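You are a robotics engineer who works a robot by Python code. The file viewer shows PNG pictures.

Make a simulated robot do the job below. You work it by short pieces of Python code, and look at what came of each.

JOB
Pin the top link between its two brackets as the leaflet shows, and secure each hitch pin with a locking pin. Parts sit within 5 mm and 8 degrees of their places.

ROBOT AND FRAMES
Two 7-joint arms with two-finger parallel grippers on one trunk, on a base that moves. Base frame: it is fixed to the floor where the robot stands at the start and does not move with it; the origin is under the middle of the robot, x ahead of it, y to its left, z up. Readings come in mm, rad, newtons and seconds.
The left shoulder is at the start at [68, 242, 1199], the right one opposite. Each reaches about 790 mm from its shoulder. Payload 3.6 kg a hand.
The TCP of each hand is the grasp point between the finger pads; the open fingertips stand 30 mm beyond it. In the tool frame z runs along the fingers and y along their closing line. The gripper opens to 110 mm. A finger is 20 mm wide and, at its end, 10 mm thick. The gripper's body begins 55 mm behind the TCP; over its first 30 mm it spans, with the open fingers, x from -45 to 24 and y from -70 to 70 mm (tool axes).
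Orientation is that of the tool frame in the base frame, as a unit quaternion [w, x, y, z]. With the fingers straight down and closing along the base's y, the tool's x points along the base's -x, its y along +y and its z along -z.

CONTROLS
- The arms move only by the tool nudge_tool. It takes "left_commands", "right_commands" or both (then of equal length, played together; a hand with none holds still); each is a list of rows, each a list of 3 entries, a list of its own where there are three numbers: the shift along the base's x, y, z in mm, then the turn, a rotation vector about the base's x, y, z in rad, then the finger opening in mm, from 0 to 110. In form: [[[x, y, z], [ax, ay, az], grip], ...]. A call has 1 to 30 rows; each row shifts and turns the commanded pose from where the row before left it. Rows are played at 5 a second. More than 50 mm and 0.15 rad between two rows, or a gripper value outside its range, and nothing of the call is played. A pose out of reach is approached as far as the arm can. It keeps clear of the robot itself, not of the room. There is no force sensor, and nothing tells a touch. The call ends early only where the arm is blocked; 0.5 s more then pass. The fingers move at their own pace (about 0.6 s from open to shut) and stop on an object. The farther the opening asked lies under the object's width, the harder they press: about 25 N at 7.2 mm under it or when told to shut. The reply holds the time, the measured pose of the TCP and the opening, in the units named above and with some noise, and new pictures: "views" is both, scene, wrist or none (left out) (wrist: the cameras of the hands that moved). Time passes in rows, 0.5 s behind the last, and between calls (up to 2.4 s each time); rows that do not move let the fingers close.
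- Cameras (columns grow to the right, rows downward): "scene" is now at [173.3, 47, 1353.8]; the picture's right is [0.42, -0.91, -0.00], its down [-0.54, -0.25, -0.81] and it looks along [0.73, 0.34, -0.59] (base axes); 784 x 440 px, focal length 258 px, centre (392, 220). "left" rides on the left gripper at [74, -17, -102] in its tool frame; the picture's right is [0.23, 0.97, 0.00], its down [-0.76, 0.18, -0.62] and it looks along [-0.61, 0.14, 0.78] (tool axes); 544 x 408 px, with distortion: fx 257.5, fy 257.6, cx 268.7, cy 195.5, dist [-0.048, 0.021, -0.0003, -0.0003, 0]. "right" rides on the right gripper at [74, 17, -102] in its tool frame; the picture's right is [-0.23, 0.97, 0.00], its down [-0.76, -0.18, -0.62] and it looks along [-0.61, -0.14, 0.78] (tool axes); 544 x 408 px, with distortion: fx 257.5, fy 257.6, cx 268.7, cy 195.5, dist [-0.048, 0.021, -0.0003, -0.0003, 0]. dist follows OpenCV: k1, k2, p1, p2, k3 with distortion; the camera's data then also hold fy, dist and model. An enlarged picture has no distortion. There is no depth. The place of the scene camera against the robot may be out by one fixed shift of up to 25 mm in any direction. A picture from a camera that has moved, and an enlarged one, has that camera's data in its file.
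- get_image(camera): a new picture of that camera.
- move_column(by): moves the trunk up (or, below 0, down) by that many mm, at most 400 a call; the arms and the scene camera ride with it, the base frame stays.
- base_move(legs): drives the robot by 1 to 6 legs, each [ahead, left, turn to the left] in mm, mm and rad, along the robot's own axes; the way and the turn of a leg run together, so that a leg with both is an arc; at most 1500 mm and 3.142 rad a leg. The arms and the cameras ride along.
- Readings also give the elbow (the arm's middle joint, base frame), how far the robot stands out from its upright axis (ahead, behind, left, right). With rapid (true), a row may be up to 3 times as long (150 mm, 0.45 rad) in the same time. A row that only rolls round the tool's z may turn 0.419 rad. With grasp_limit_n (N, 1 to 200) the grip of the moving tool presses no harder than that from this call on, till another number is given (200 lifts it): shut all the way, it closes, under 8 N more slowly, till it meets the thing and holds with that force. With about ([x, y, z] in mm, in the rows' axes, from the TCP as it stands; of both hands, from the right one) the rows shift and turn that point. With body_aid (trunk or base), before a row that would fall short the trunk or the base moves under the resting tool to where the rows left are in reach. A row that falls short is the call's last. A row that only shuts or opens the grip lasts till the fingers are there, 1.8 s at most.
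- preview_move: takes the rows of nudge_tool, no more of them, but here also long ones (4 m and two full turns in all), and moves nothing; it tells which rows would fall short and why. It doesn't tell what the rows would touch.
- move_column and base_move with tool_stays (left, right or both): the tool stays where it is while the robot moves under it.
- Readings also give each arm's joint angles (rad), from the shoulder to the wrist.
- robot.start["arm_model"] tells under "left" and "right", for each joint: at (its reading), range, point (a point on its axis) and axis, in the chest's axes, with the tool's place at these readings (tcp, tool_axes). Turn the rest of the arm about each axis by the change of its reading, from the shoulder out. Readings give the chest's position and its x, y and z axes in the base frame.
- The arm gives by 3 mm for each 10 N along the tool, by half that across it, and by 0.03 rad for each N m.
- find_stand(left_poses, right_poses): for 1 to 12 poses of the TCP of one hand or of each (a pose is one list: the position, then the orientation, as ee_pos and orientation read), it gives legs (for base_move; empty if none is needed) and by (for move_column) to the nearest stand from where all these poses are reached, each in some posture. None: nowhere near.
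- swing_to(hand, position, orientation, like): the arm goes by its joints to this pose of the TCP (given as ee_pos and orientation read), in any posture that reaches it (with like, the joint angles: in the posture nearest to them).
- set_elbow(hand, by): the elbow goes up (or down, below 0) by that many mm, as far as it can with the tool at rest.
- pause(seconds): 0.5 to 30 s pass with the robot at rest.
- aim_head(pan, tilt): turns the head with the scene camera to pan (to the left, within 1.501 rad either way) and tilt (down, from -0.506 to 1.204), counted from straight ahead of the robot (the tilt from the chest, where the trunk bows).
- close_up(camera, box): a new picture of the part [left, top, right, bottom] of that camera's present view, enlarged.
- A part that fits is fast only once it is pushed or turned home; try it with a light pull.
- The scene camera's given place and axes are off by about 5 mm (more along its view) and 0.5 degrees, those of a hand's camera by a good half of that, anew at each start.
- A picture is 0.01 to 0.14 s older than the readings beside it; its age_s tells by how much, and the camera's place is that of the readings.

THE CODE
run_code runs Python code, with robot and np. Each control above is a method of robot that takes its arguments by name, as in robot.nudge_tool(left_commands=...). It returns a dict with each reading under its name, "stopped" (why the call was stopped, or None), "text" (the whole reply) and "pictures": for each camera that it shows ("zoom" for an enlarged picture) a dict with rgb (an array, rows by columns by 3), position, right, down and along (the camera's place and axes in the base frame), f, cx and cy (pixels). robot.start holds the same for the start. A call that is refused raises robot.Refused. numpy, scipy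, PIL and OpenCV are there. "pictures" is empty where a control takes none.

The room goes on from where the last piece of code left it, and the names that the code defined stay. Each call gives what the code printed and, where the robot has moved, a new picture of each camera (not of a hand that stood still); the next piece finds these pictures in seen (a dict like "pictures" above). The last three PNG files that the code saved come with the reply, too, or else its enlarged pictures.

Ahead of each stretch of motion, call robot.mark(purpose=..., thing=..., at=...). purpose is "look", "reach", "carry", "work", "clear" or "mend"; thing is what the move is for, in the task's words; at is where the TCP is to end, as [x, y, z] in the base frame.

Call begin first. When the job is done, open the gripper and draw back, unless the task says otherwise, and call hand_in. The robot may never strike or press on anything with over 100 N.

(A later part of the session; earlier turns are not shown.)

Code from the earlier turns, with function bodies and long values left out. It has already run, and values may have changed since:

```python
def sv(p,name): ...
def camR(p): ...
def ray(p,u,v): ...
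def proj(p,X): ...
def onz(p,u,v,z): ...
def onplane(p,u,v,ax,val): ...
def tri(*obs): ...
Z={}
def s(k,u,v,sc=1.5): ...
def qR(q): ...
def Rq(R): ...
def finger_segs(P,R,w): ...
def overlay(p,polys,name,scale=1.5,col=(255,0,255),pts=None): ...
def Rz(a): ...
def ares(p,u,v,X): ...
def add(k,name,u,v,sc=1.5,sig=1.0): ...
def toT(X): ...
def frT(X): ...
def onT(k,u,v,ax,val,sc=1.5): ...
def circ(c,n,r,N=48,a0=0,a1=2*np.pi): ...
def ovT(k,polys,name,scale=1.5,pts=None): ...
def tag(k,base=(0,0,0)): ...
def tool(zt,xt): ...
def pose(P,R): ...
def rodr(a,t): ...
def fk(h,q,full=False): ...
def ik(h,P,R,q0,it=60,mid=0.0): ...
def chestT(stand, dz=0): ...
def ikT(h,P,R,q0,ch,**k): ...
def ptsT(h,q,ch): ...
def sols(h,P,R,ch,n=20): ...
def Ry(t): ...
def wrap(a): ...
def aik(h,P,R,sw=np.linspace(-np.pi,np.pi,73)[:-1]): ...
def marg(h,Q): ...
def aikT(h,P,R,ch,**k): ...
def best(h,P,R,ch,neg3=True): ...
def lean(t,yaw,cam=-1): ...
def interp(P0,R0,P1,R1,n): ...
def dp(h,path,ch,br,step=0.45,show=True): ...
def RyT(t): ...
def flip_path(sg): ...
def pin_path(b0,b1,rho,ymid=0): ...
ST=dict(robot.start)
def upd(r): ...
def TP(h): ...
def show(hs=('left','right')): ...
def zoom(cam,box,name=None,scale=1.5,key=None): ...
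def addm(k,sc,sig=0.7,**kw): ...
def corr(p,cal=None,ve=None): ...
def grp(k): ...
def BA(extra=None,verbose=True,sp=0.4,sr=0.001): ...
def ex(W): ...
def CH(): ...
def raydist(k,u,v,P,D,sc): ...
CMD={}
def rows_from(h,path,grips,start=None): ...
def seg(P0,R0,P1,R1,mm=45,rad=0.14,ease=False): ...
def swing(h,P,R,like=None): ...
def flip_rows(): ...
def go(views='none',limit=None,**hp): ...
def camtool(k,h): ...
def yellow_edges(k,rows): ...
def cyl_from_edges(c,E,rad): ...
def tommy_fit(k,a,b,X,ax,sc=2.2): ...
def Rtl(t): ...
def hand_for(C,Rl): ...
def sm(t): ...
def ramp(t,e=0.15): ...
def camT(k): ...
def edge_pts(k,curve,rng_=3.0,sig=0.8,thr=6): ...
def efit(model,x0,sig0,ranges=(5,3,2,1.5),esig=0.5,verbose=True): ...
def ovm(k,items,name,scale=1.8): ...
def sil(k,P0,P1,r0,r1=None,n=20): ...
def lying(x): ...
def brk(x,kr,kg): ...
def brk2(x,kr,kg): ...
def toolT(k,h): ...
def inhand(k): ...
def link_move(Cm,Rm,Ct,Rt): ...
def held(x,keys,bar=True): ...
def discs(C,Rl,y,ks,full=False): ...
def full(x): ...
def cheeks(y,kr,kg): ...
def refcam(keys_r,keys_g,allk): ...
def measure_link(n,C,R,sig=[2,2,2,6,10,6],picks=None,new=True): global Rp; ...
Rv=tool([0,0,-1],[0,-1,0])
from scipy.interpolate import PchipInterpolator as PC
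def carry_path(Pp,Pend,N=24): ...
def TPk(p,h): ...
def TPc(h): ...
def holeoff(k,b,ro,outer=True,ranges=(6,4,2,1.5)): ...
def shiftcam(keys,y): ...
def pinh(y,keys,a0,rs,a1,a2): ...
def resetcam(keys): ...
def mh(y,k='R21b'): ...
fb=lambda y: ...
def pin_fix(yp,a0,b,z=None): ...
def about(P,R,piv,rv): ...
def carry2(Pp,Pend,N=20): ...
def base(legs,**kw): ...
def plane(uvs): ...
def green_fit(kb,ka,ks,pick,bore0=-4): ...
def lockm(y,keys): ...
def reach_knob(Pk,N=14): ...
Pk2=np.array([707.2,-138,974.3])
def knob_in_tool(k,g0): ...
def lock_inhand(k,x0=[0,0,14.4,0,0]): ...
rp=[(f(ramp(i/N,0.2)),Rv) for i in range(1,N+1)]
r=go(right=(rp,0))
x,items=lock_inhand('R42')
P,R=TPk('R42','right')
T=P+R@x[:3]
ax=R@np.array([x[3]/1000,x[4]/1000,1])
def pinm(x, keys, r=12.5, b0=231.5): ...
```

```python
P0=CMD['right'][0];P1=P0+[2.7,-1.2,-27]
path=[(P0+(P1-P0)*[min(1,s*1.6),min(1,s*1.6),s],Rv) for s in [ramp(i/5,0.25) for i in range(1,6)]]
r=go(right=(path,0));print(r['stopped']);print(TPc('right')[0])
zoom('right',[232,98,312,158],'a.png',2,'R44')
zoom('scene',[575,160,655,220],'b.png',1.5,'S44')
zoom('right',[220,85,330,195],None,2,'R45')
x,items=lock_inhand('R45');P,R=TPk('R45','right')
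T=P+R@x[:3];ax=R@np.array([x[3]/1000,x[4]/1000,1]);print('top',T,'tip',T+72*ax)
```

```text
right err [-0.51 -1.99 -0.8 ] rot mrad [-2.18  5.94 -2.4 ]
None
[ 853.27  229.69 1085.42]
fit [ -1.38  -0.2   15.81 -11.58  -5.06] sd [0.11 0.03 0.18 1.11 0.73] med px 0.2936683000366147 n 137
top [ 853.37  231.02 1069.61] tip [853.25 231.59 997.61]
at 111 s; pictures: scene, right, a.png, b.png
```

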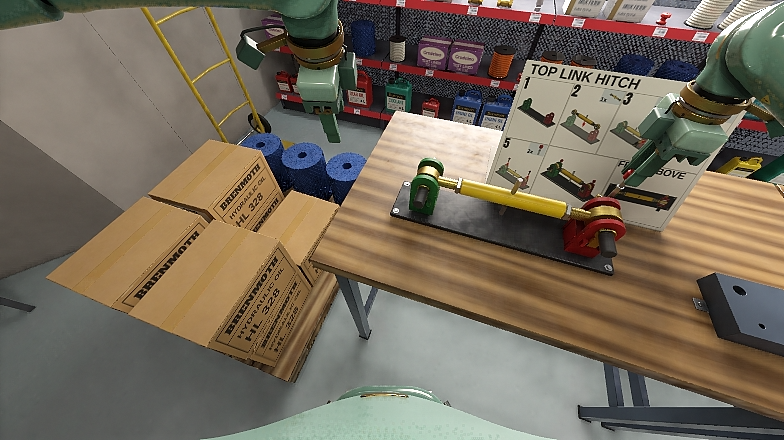

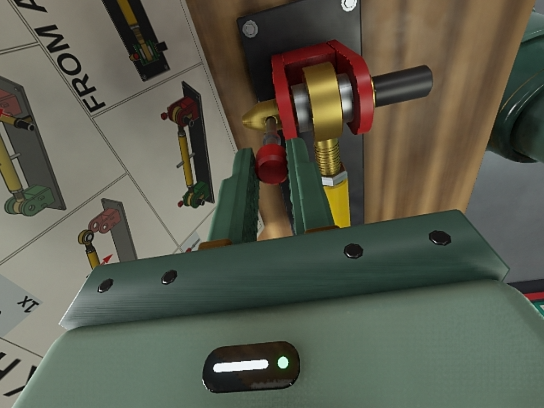

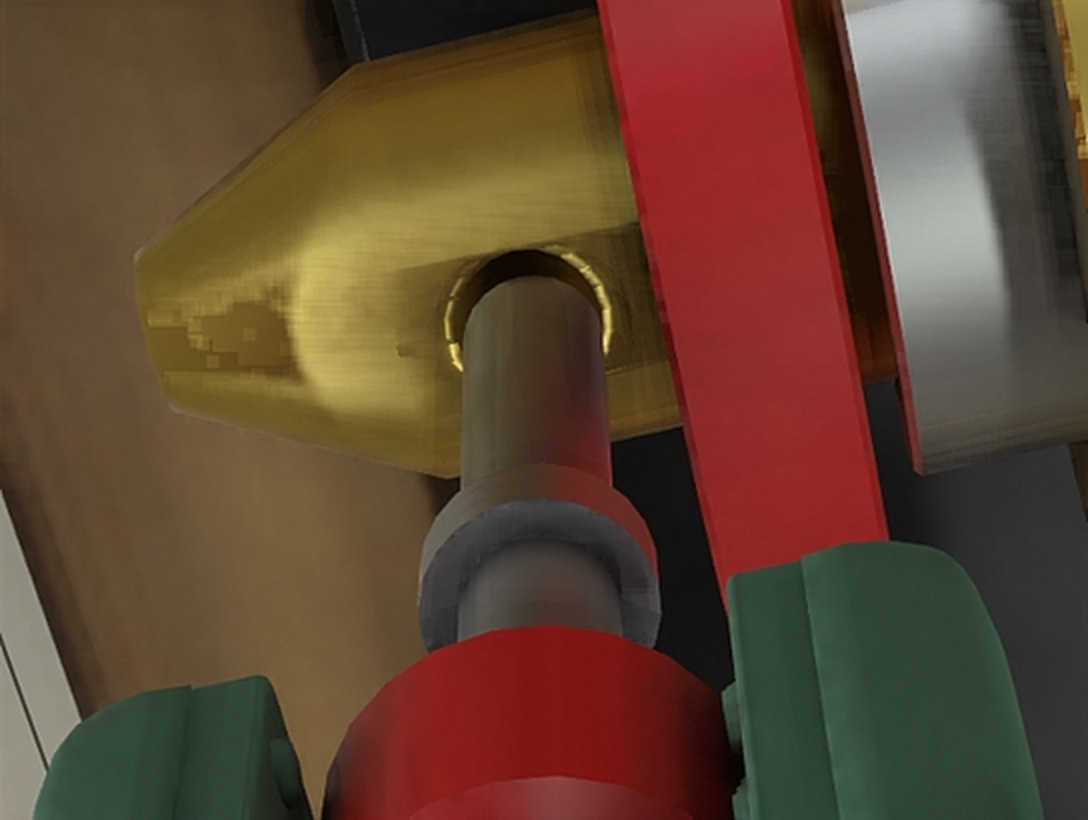

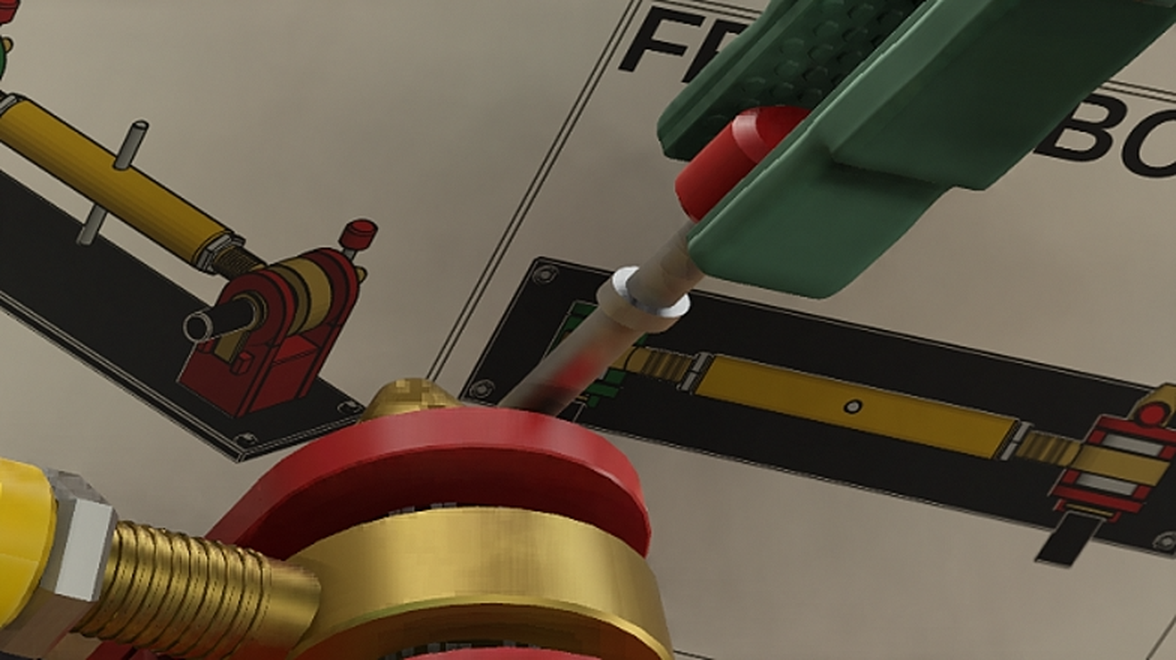

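```python
for (u,v) in[(529,316),(457,320),(602,312),(529,249)]: print(onT('R44',u,v,2,992.5,2))
for z in(997,999,1001,1003): print(z,onT('R44',533,277,2,z,2),onT('R44',465,340,2,z,2),onT('R44',604,340,2,z,2))
# scene: collar centre
print(onT('S44',643,298,0,852), onT('S44',643,298,0,853.3))
print(T+39.5*ax)
```

```text
[853.52 232.32 992.5 ]
[857.72 231.57 992.5 ]
[849.27 233.09 992.5 ]
[852.61 228.37 992.5 ]
997 [852.42 228.32 997.  ] [857.1  231.07 997.  ] [849.25 232.94 997.  ]
999 [852.26 227.54 999.  ] [856.9  230.27 999.  ] [849.13 232.12 999.  ]
1001 [ 852.11  226.77 1001.  ] [ 856.7   229.46 1001.  ] [ 849.01  231.3  1001.  ]
1003 [ 851.96  225.99 1003.  ] [ 856.5   228.66 1003.  ] [ 848.89  230.47 1003.  ]
[ 852.    232.22 1033.9 ] [ 853.3   231.36 1032.88]
[ 853.3   231.33 1030.11]
at 111 s; pictures: none, as the robot has not moved
```

```python
robot.mark(purpose='work',thing='locking pin',at=frT(np.array([853.7,231,1047.5])).tolist())
P0=CMD['right'][0]
path=[(P0+[0.6,0.4,-z],Rv) for z in [2,5,9,14,20,26,30,33]]
r=go(right=(path,0));print(r['stopped']);print(TPc('right')[0])
zoom('right',[232,98,312,158],'a.png',2,'R46')
zoom('scene',[575,160,655,220],'b.png',1.5,'S46')
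zoom('right',[220,85,330,195],None,2,'R47')
x,items=lock_inhand('R47');P,R=TPk('R47','right')
T=P+R@x[:3];ax=R@np.array([x[3]/1000,x[4]/1000,1]);print('top',T,'collar',T+41.3*ax)
```

```text
right err [ 0.38  0.55 -0.8 ] rot mrad [-2.18  5.94 -5.21]
None
[ 854.66  231.75 1052.35]
fit [-2.31 -0.54 16.02 31.99  5.69] sd [0.21 0.06 0.3  2.86 1.19] med px 0.5267063709480266 n 106
top [ 855.07  234.06 1036.33] collar [854.48 232.74 995.03]
at 113 s; pictures: scene, right, a.png, b.png
```

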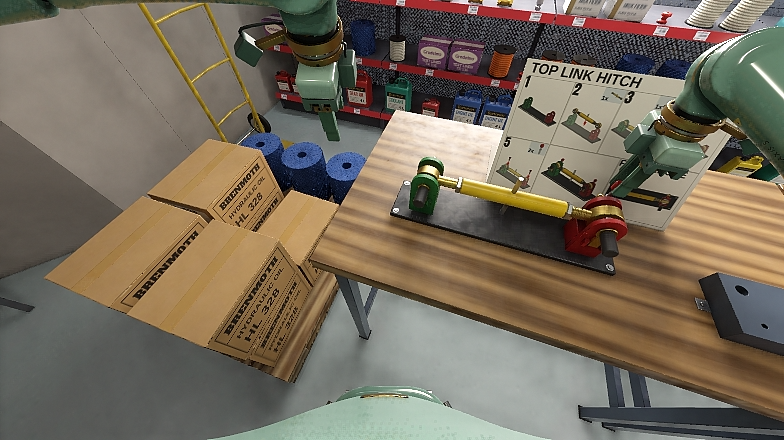

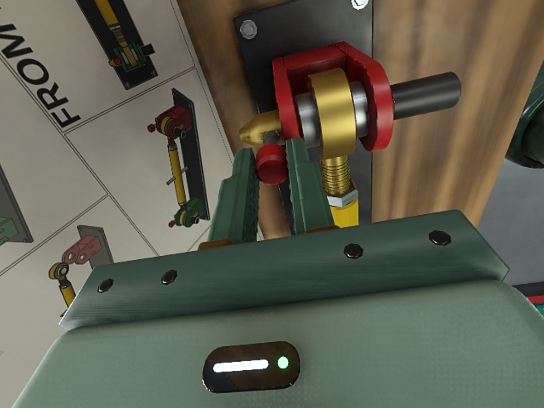

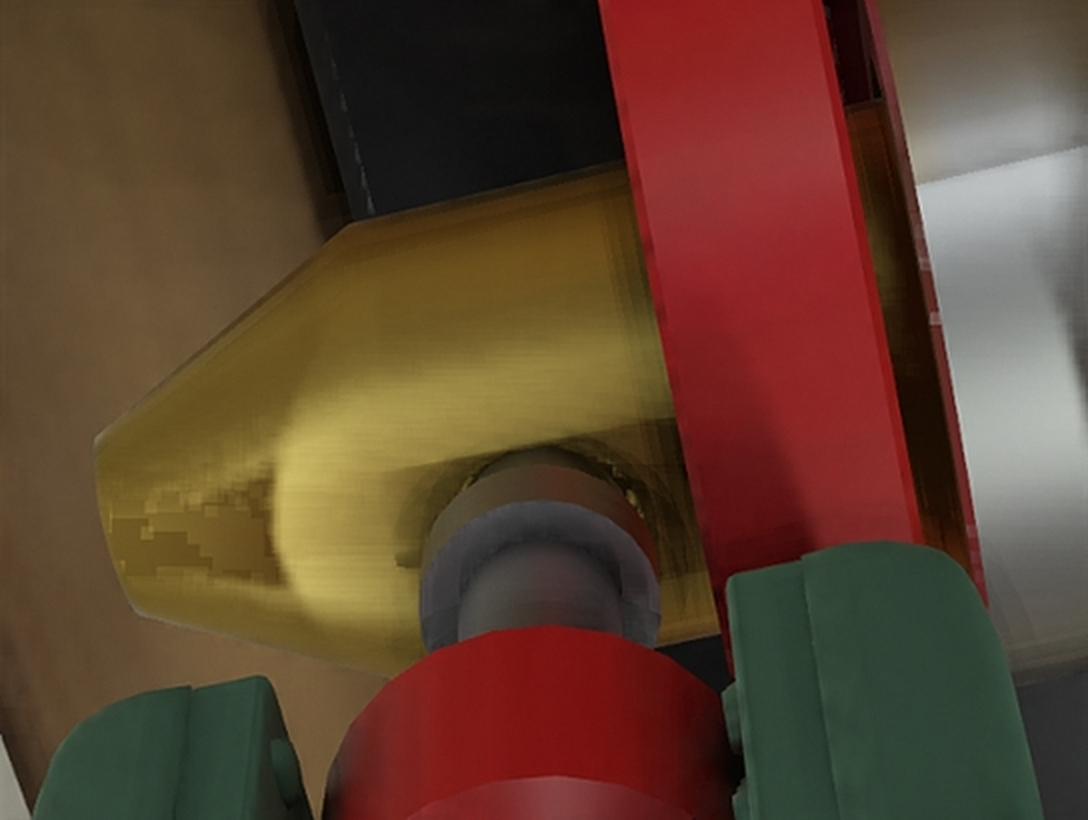

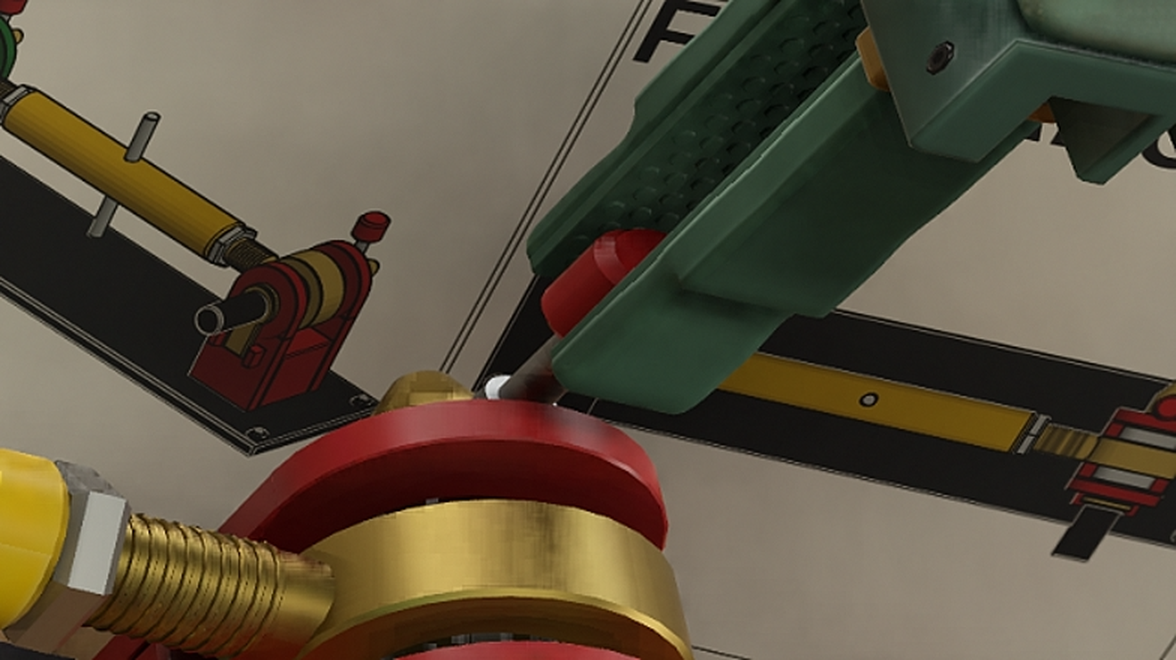

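```python
P0=CMD['right'][0]
path=[(P0+[0,0,-z],Rv) for z in [2.5,5,7,8.5]]
r=go(right=(path,0));print(r['stopped']);print(TPc('right')[0]);print(ST['right_grip_width'])
zoom('right',[232,98,312,158],'a.png',2,'R48')
zoom('scene',[575,160,655,220],'b.png',1.5,'S48')
```

```text
right err [-0.5   0.75  2.3 ] rot mrad [-2.18  5.94 -3.65]
None
[ 854.22  231.24 1046.69]
18.4
at 115 s; pictures: scene, right, a.png, b.png
```

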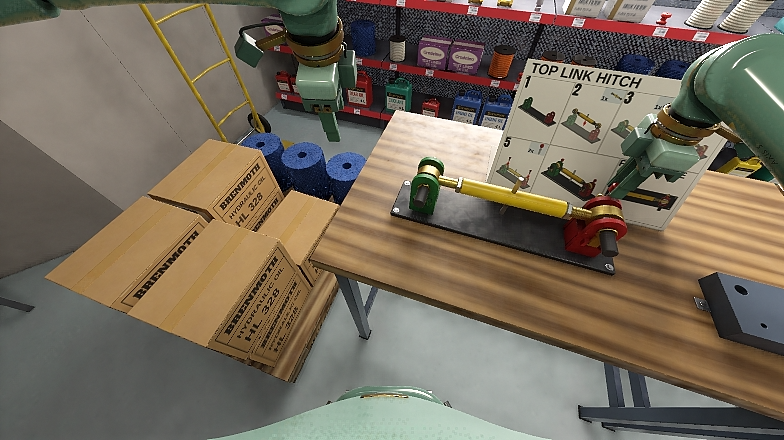

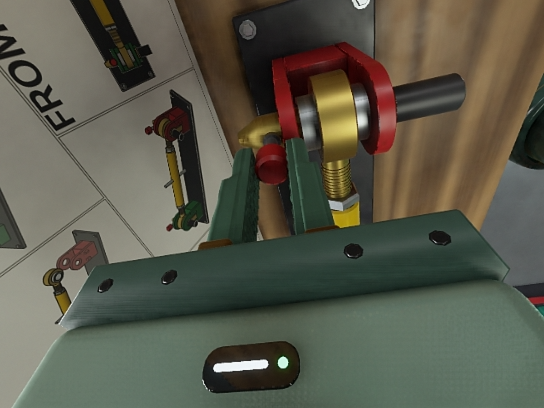

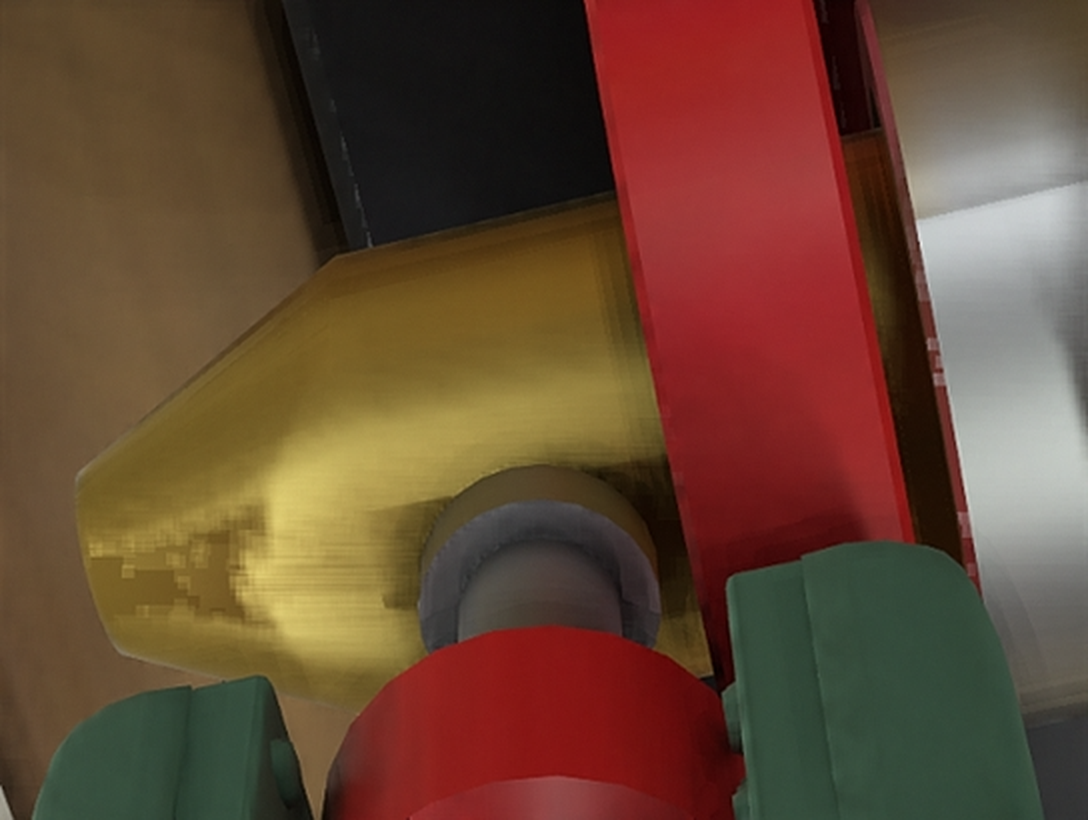

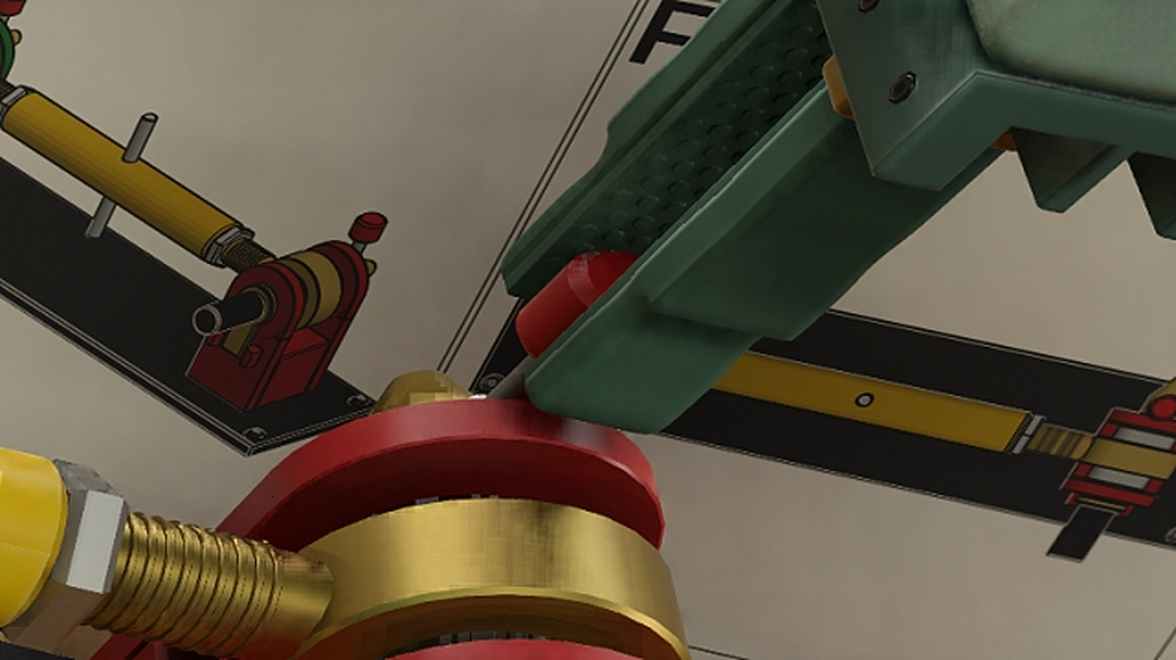

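```python
P0=CMD['right'][0];Pseat=P0.copy()
path=[(P0+[0,0,z],Rv) for z in [2.5,4.8]]
r=go(right=(path,0));print(r['stopped']);print(TPc('right')[0]);print(ST['right_grip_width'])
zoom('right',[232,98,312,158],'a.png',2,'R49')
zoom('scene',[575,160,655,220],'b.png',1.5,'S49')
```

```text
right err [-0.5   0.75 -2.5 ] rot mrad [-2.18  5.94 -3.65]
None
[ 854.25  231.23 1046.68]
18.4
at 115 s; pictures: scene, a.png, b.png
```

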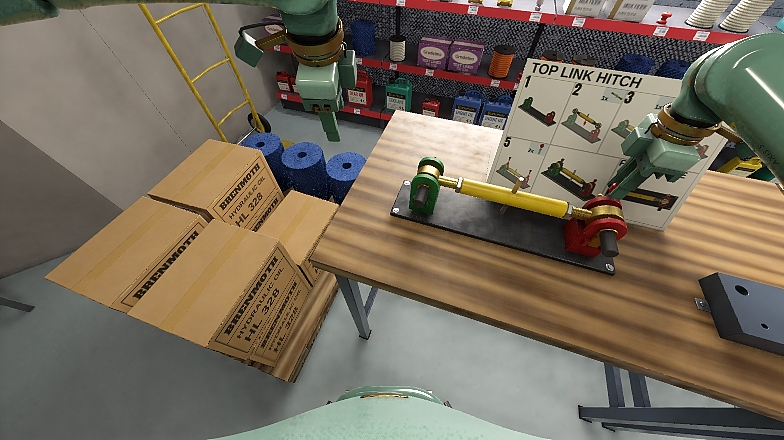

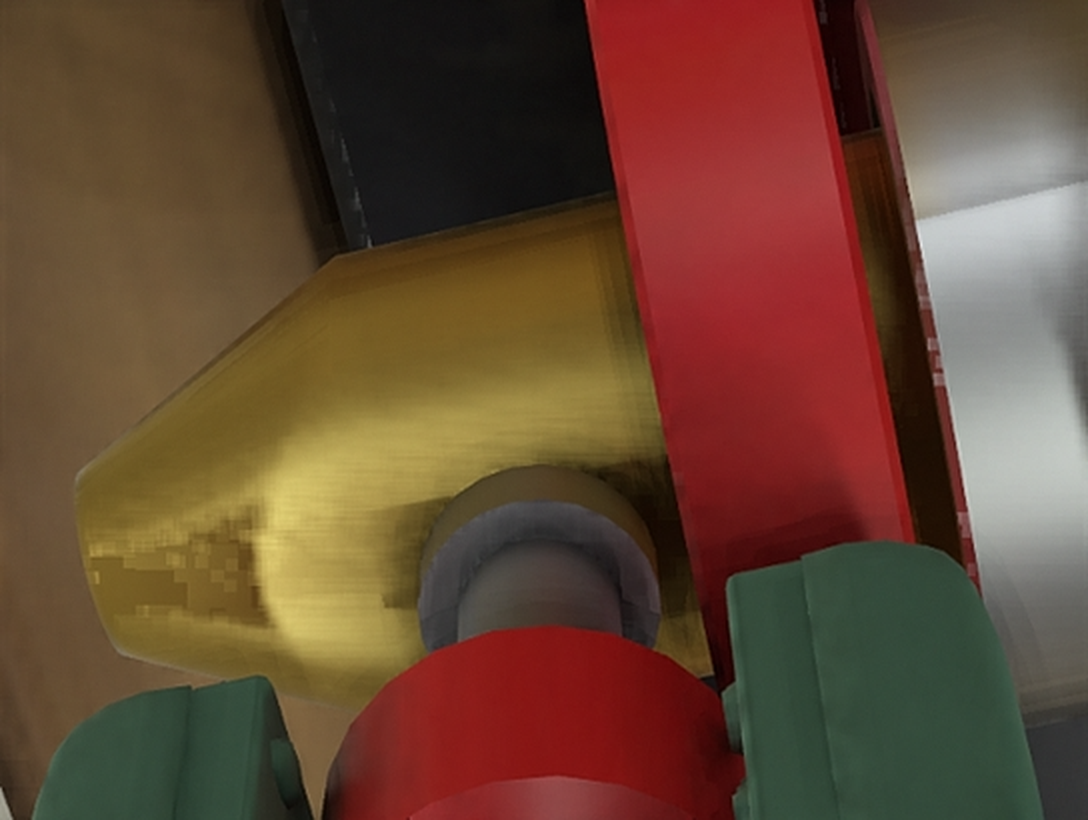

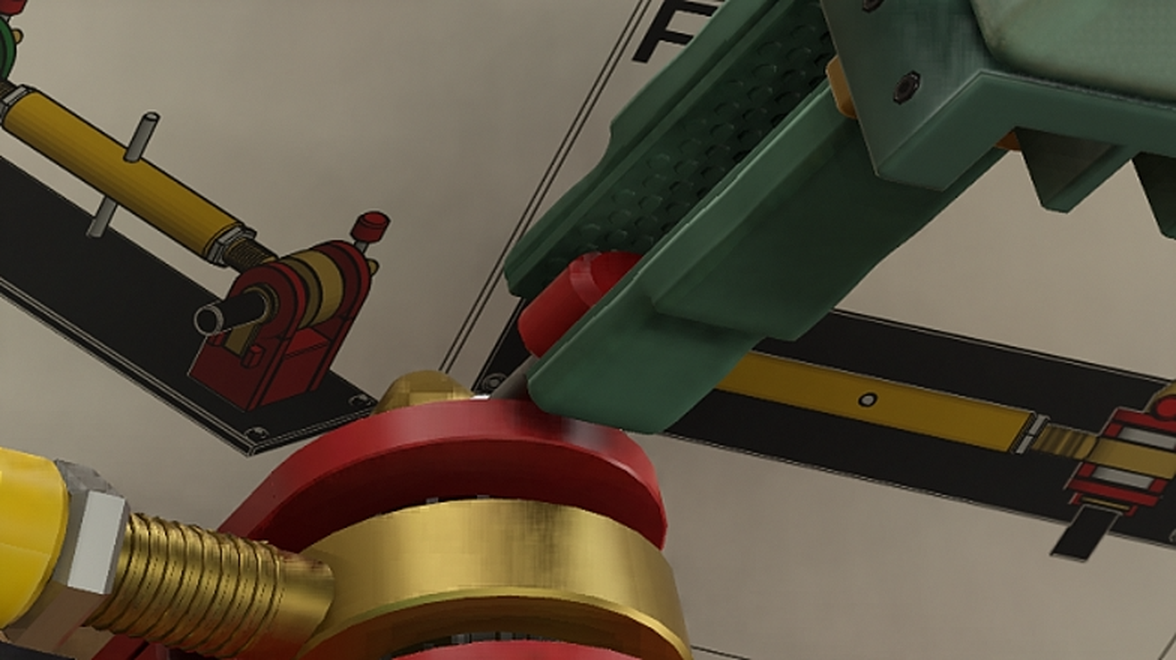

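```python
P0=CMD['right'][0];Pn=P0+[0,0,-1.7]
print(Pk2)
Pk2=np.array(Pk2,float)
f2=PC([0,.16,.3,.62,.86,1],np.array([Pn,Pn+[0,-1,32],Pn+[-14,-40,52],[752,-30,1075],Pk2+[3,14,58],Pk2+[0,0,34]]))
N=20
pth=[(f2(ramp(i/N,0.15)),Rv) for i in range(1,N+1)]
pp=np.array([Pn]+[p for p,_ in pth]);print(np.round(pp,1));print(np.linalg.norm(np.diff(pp,axis=0),axis=1))
print(robot.preview_move(right_commands=rows_from('right',pth,[40]*N))['text'])
```

```text
[ 707.2 -138.   974.3]
[[ 854.5  230.7 1046.6]
 [ 854.5  230.7 1048.8]
 [ 854.5  230.6 1055.4]
 [ 854.5  230.4 1065.5]
 [ 854.5  229.9 1076.4]
 [ 852.4  223.4 1087.1]
 [ 845.5  204.2 1096.5]
 [ 836.7  180.5 1098.4]
 [ 823.   145.1 1096.4]
 [ 805.3  100.3 1092.6]
 [ 786.    52.4 1087.5]
 [ 767.6    7.3 1081.5]
 [ 752.5  -28.8 1075.3]
 [ 739.5  -57.9 1067.3]
 [ 726.8  -85.2 1056.6]
 [ 716.4 -107.9 1044.8]
 [ 710.5 -122.9 1033.5]
 [ 708.5 -131.4 1023.3]
 [ 707.5 -136.5 1015. ]
 [ 707.2 -137.9 1010. ]
 [ 707.2 -138.  1008.3]]
[ 2.24  6.53 10.16 10.9  12.64 22.49 25.37 38.05 48.26 51.93 49.05 39.66 32.83 31.98 27.54 19.67 13.48  9.86  5.19  1.66]
every row is in reach
at 115 s; pictures: scene
```

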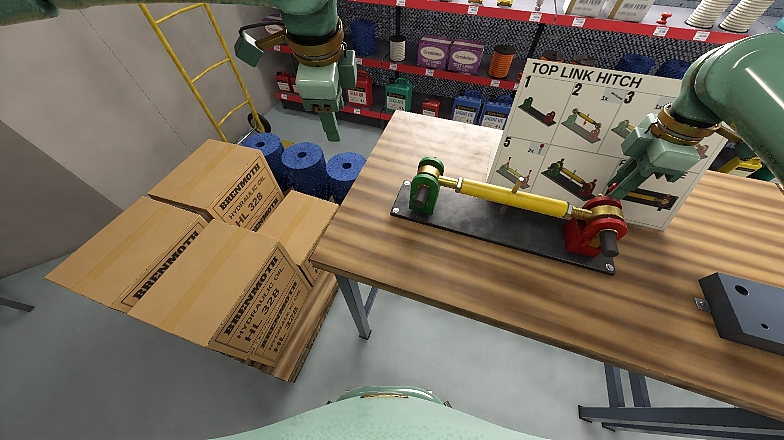

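```python
robot.mark(purpose='clear',thing='locking pin',at=frT(Pn+[0,0,34]).tolist())
r=go(right=([(Pn,Rv),(Pn,Rv),(Pn+[0,0,4],Rv),(Pn+[0,0,14],Rv),(Pn+[0,0,26],Rv),(Pn+[0,0,34],Rv)],[0,36,36,38,40,40]));print(r['stopped'],ST['right_grip_width'])
zoom('right',[222,70,332,152],'a.png',2,'R50')
zoom('scene',[575,165,655,225],'b.png',1.5,'S50')
```

```text
right err [ 0.69 -1.68 -0.4 ] rot mrad [-2.18  5.94 -2.4 ]
None 40.5
at 117 s; pictures: scene, right, a.png, b.png
```

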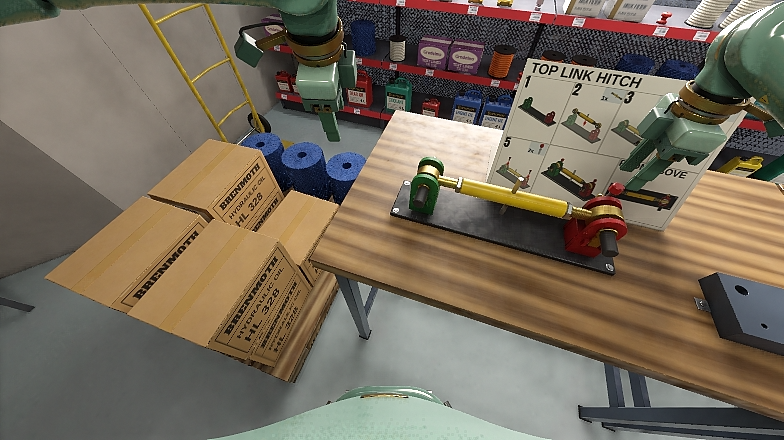

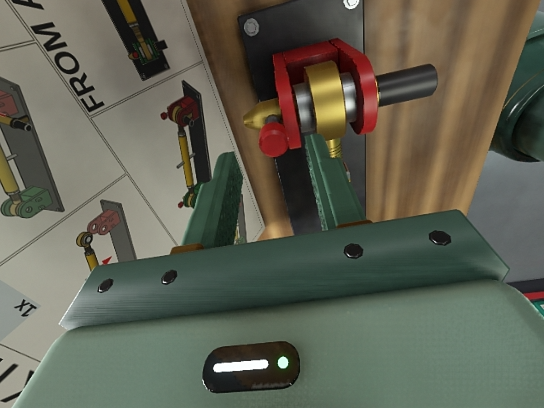

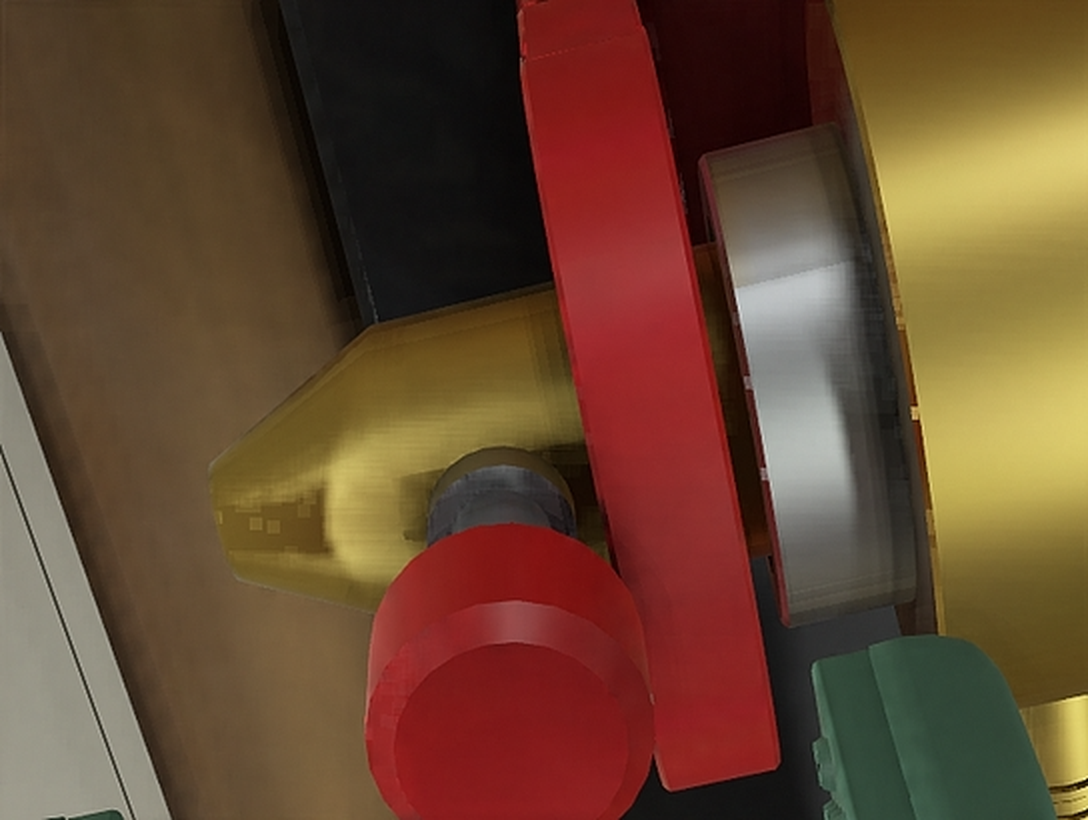

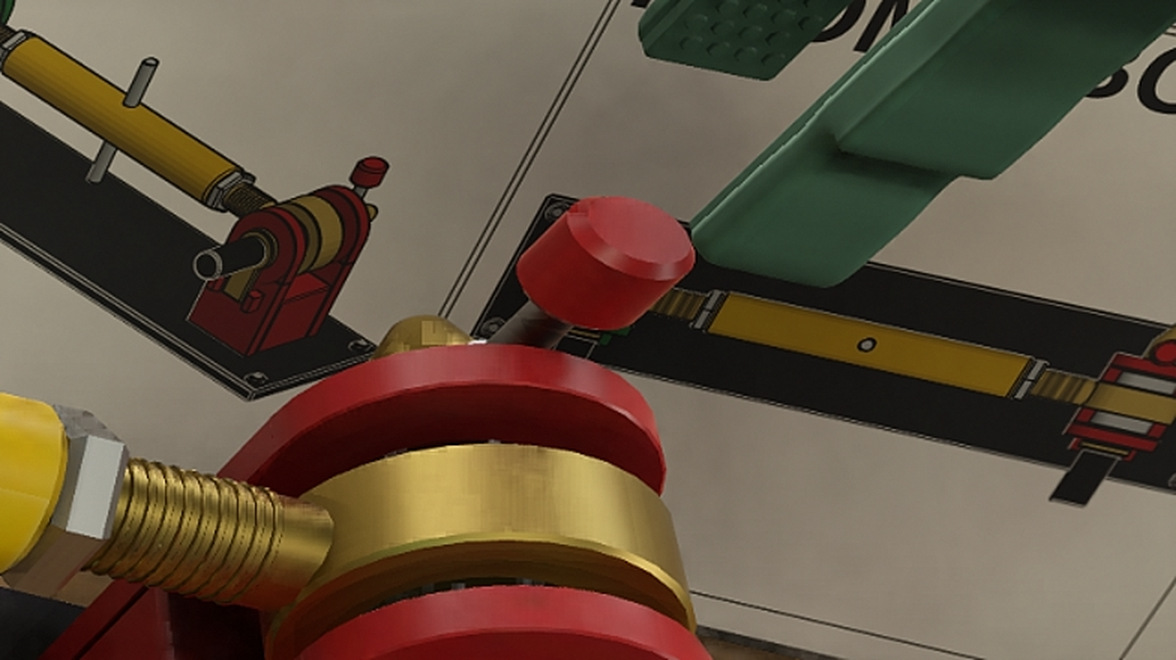

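```python
def triT(*obs):
    X,e=tri(*[(corr(Z[k]),(u+.5)/sc-.5,(v+.5)/sc-.5) for k,u,v,sc in obs]);return toT(X),e
print('knob top',triT(('R50',510,745,2),('S50',632,229,1.5)))
P0=CMD['right'][0]
f2=PC([0,.13,.55,.84,1],np.array([P0,P0+[-12,-40,18],[752,-30,1075],Pk2+[3,14,58],Pk2+[0,0,34]]))
N=19
pth=[(f2(ramp(i/N,0.15)),Rv) for i in range(1,N+1)]
pp=np.array([P0]+[p for p,_ in pth]);L=np.linalg.norm(np.diff(pp,axis=0),axis=1);print(L)
assert L.max()<49.5
robot.mark(purpose='reach',thing='locking pin',at=frT(Pk2).tolist())
r=go(right=(pth,40));print(r['stopped'],TPc('right')[0])
zoom('right',[215,70,335,160],'b.png',2,'R51')
y,P=knob_in_tool('R51',[707.2,-138,959.8])
```

```text
knob top (array([ 854.54,  233.78, 1030.99]), array([0.87, 0.87]))
[ 3.55 11.16 19.31 24.55 31.64 36.96 39.74 39.98 37.67 32.81 27.98 28.29 26.61 22.43 15.98 12.12  9.48  5.1   1.64]
right err [-0.21 -1.4   0.3 ] rot mrad [-2.18  5.94 -2.4 ]
None [ 707.14 -137.63 1006.39]
fit [ 708.17 -136.42  957.56] sd [0.03 0.12 0.24] med px 0.1923662961157787 n 64
knob [ 708.17 -136.42  957.56] in tool [-1.26 -1.41 48.82]
at 121 s; pictures: scene, right, b.png, a.png
```

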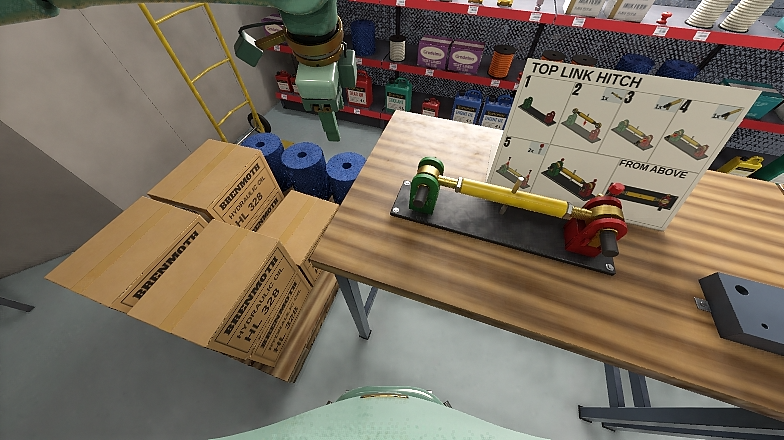

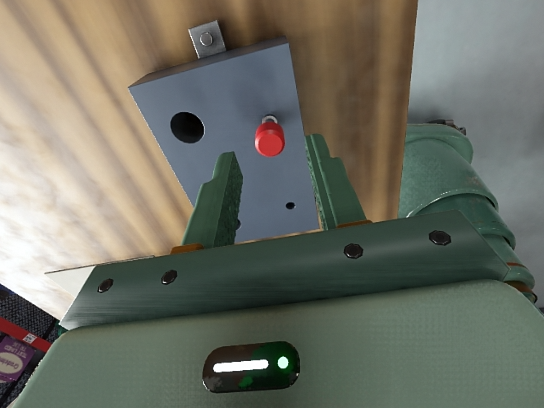

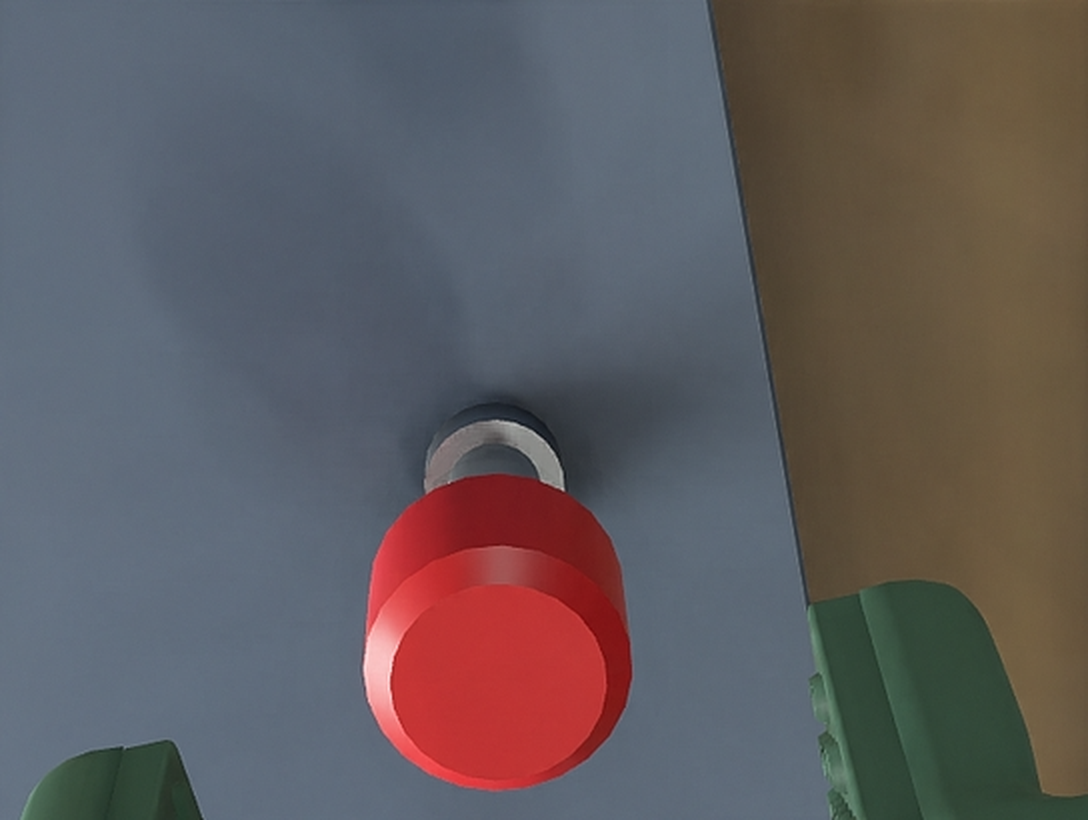

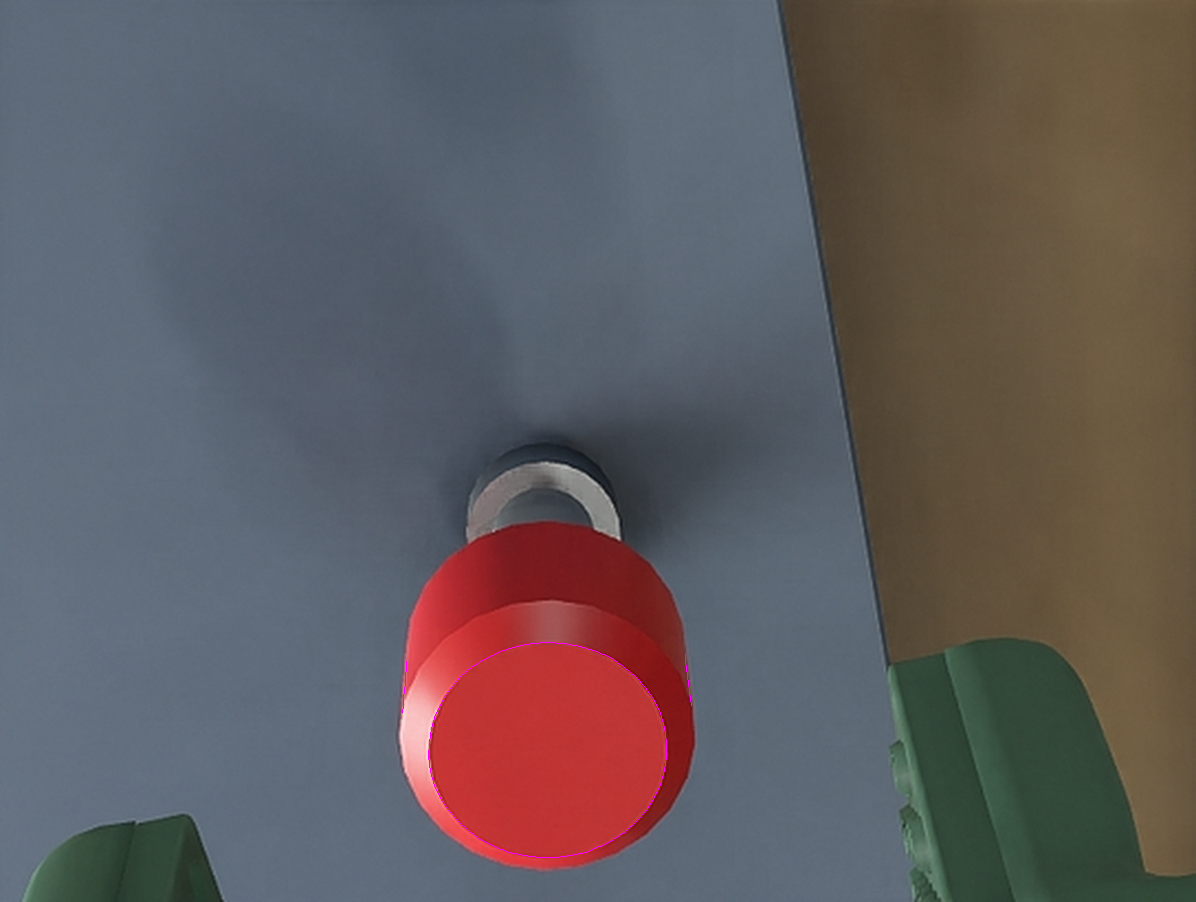

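```python
P0=CMD['right'][0];P1=P0+[1.2,0.4,-33]
path=[(P0+(P1-P0)*ramp(i/5,0.25),Rv) for i in range(1,6)]+[(P1,Rv),(P1,Rv)]
r=go(right=(path,[38,36,34,32,30,30,0]));print(r['stopped'],TPc('right')[0],ST['right_grip_width'])
zoom('right',[220,85,330,195],None,2,'R52')
y,P=knob_in_tool('R52',[708,-137,959.3])
```

```text
right err [ 0.79 -0.66 -1.4 ] rot mrad [ 4.06 -1.88 -0.84]
None [ 708.57 -138.15  975.36] 18.7
fit [ 708.91 -137.25  959.71] sd [0.04 0.19 0.32] med px 0.2692148417033814 n 54
knob [ 708.91 -137.25  959.71] in tool [-0.86 -0.35 15.65]
at 123 s; pictures: scene, right, a.png
```

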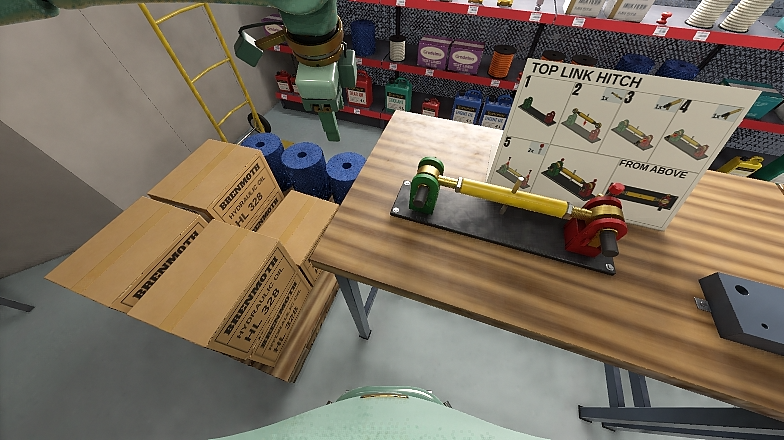

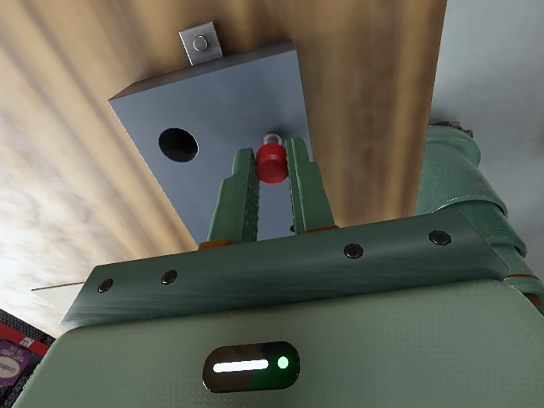

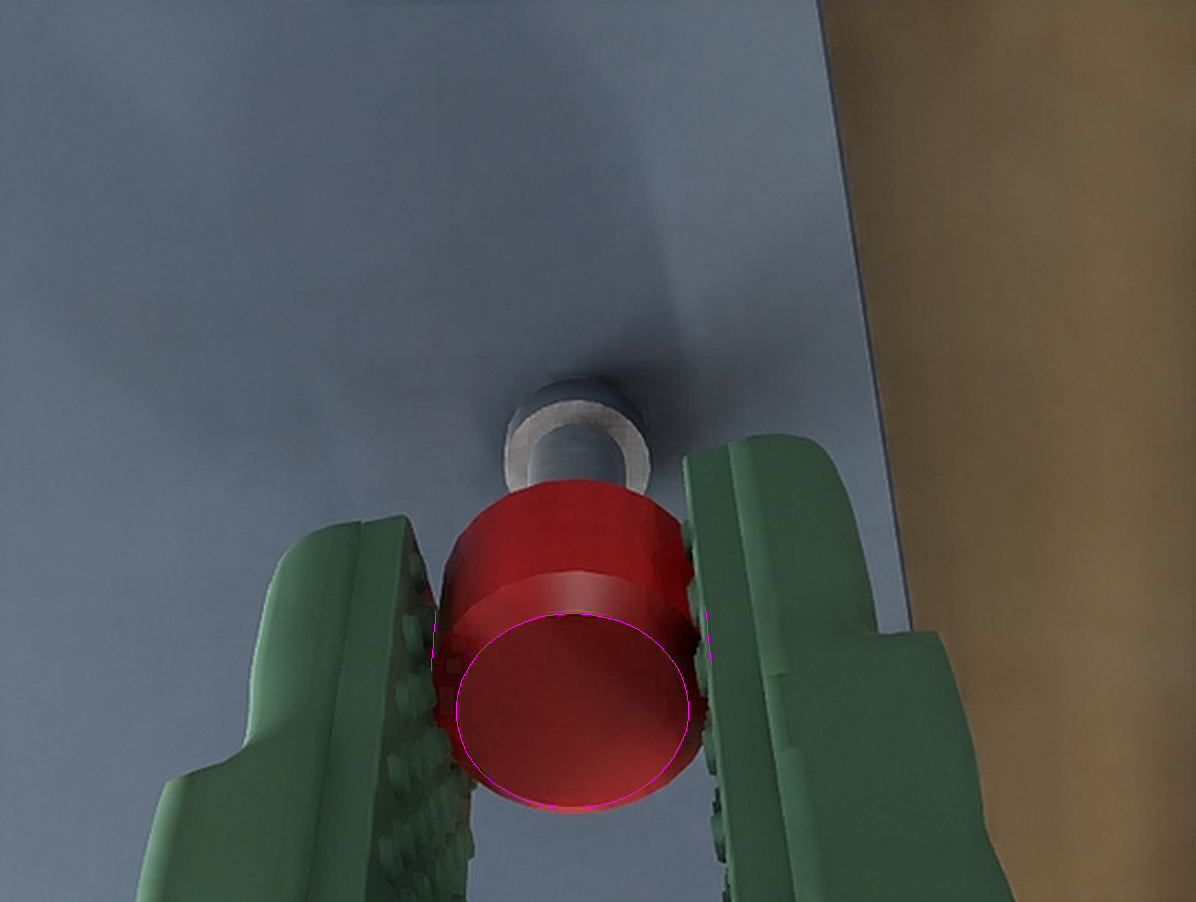

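```python
P0=CMD['right'][0]
Pg=np.array([853.5,591.2,1106])
W=np.array([P0,P0+[0,0,42],P0+[10,30,82],[775,80,1128],[812,230,1146],[836,411,1146],[851,552,1132],Pg])
s=np.r_[0,np.cumsum(np.linalg.norm(np.diff(W,axis=0),axis=1)*[3,1.6,1,1,1,1.1,2])];s/=s[-1]
f3=PC(s,W);N=30
pth=[(f3(ramp(i/N,0.12)),Rv) for i in range(1,N+1)]
pp=np.array([P0]+[p for p,_ in pth]);L=np.linalg.norm(np.diff(pp,axis=0),axis=1);print(np.round(np.c_[pp[1:],L],1))
print(robot.preview_move(right_commands=rows_from('right',pth,[0]*N))['text'])
print(robot.preview_move(right_commands=rows_from('right',pth[2::3]+[(Pg-[0,0,66],Rv)],[0]*11))['text'])
print([j['range'] for j in robot.start['arm_model']['right']['joints']] if 'joints' in robot.start['arm_model']['right'] else robot.start['arm_model']['right'])
```

```text
[[ 708.4 -137.6  976.6    1.3]
 [ 708.4 -137.6  980.8    4.2]
 [ 708.4 -137.6  988.6    7.9]
 [ 708.4 -137.6 1001.    12.4]
 [ 708.4 -137.6 1015.6   14.6]
 [ 710.8 -130.4 1033.5   19.5]
 [ 716.8 -112.4 1053.1   27.2]
 [ 723.8  -90.8 1069.1   27.8]
 [ 733.3  -60.8 1084.6   35.1]
 [ 744.4  -24.9 1099.1   40.3]
 [ 756.2   14.1 1112.    42.7]
 [ 767.5   53.2 1122.4   42. ]
 [ 777.7   89.8 1129.8   38.7]
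 [ 787.6  125.9 1136.    38. ]
 [ 797.3  162.7 1141.4   38.4]
 [ 806.1  199.8 1145.    38.3]
 [ 813.2  237.  1146.    37.9]
 [ 819.1  274.9 1146.    38.3]
 [ 824.4  313.3 1146.    38.7]
 [ 829.1  351.5 1146.    38.5]
 [ 833.4  388.9 1146.    37.7]
 [ 837.7  425.4 1145.8   36.7]
 [ 842.1  463.8 1144.    38.7]
 [ 846.2  501.3 1140.4   37.9]
 [ 849.5  533.8 1135.8   33. ]
 [ 851.4  557.7 1130.3   24.5]
 [ 852.7  575.1 1121.6   19.6]
 [ 853.3  585.2 1113.2   13.1]
 [ 853.5  589.9 1107.8    7.1]
 [ 853.5  591.2 1106.     2.2]]
every row is in reach
every row is in reach
{'at': [2.31919, 0.21799, -1.60082, 1.53205, -1.68477, 2.08933, -2.51048], 'range': [[-1.15192, 2.96706], [-0.40143, 2.56563], [-2.56563, 2.56563], [0.03491, 2.51327], [-2.86234, 2.86234], [-2.86234, 2.86234], [-3.00197, 3.00197]], 'point': [[19.4, -173.9, 0.2], [19.4, -241.9, 0.2], [86.3, -262.2, 62.4], [247.7, -281.0, 211.2], [287.4, -199.3, 244.3], [327.7, -10.0, 273.9], [335.2, -9.9, 219.4]], 'axis': [[0.0, -1.0, -0.0002], [0.6808, 0.0001, -0.7324], [0.7151, -0.2164, 0.6647], [-0.6758, 0.0291, 0.7365], [0.2063, 0.9668, 0.1511], [-0.4391, 0.6992, -0.5642], [0.1347, 0.0004, -0.9909]], 'slides': [False, False, False, False, False, False, False], 'tcp': [353.3, -9.9, 85.7], 'tool_axes': [[-0.9909, -0.0002, -0.1347], [-0.0003, 1.0, 0.0004], [0.1347, 0.0004, -0.9909]]}
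at 123 s; pictures: scene
```

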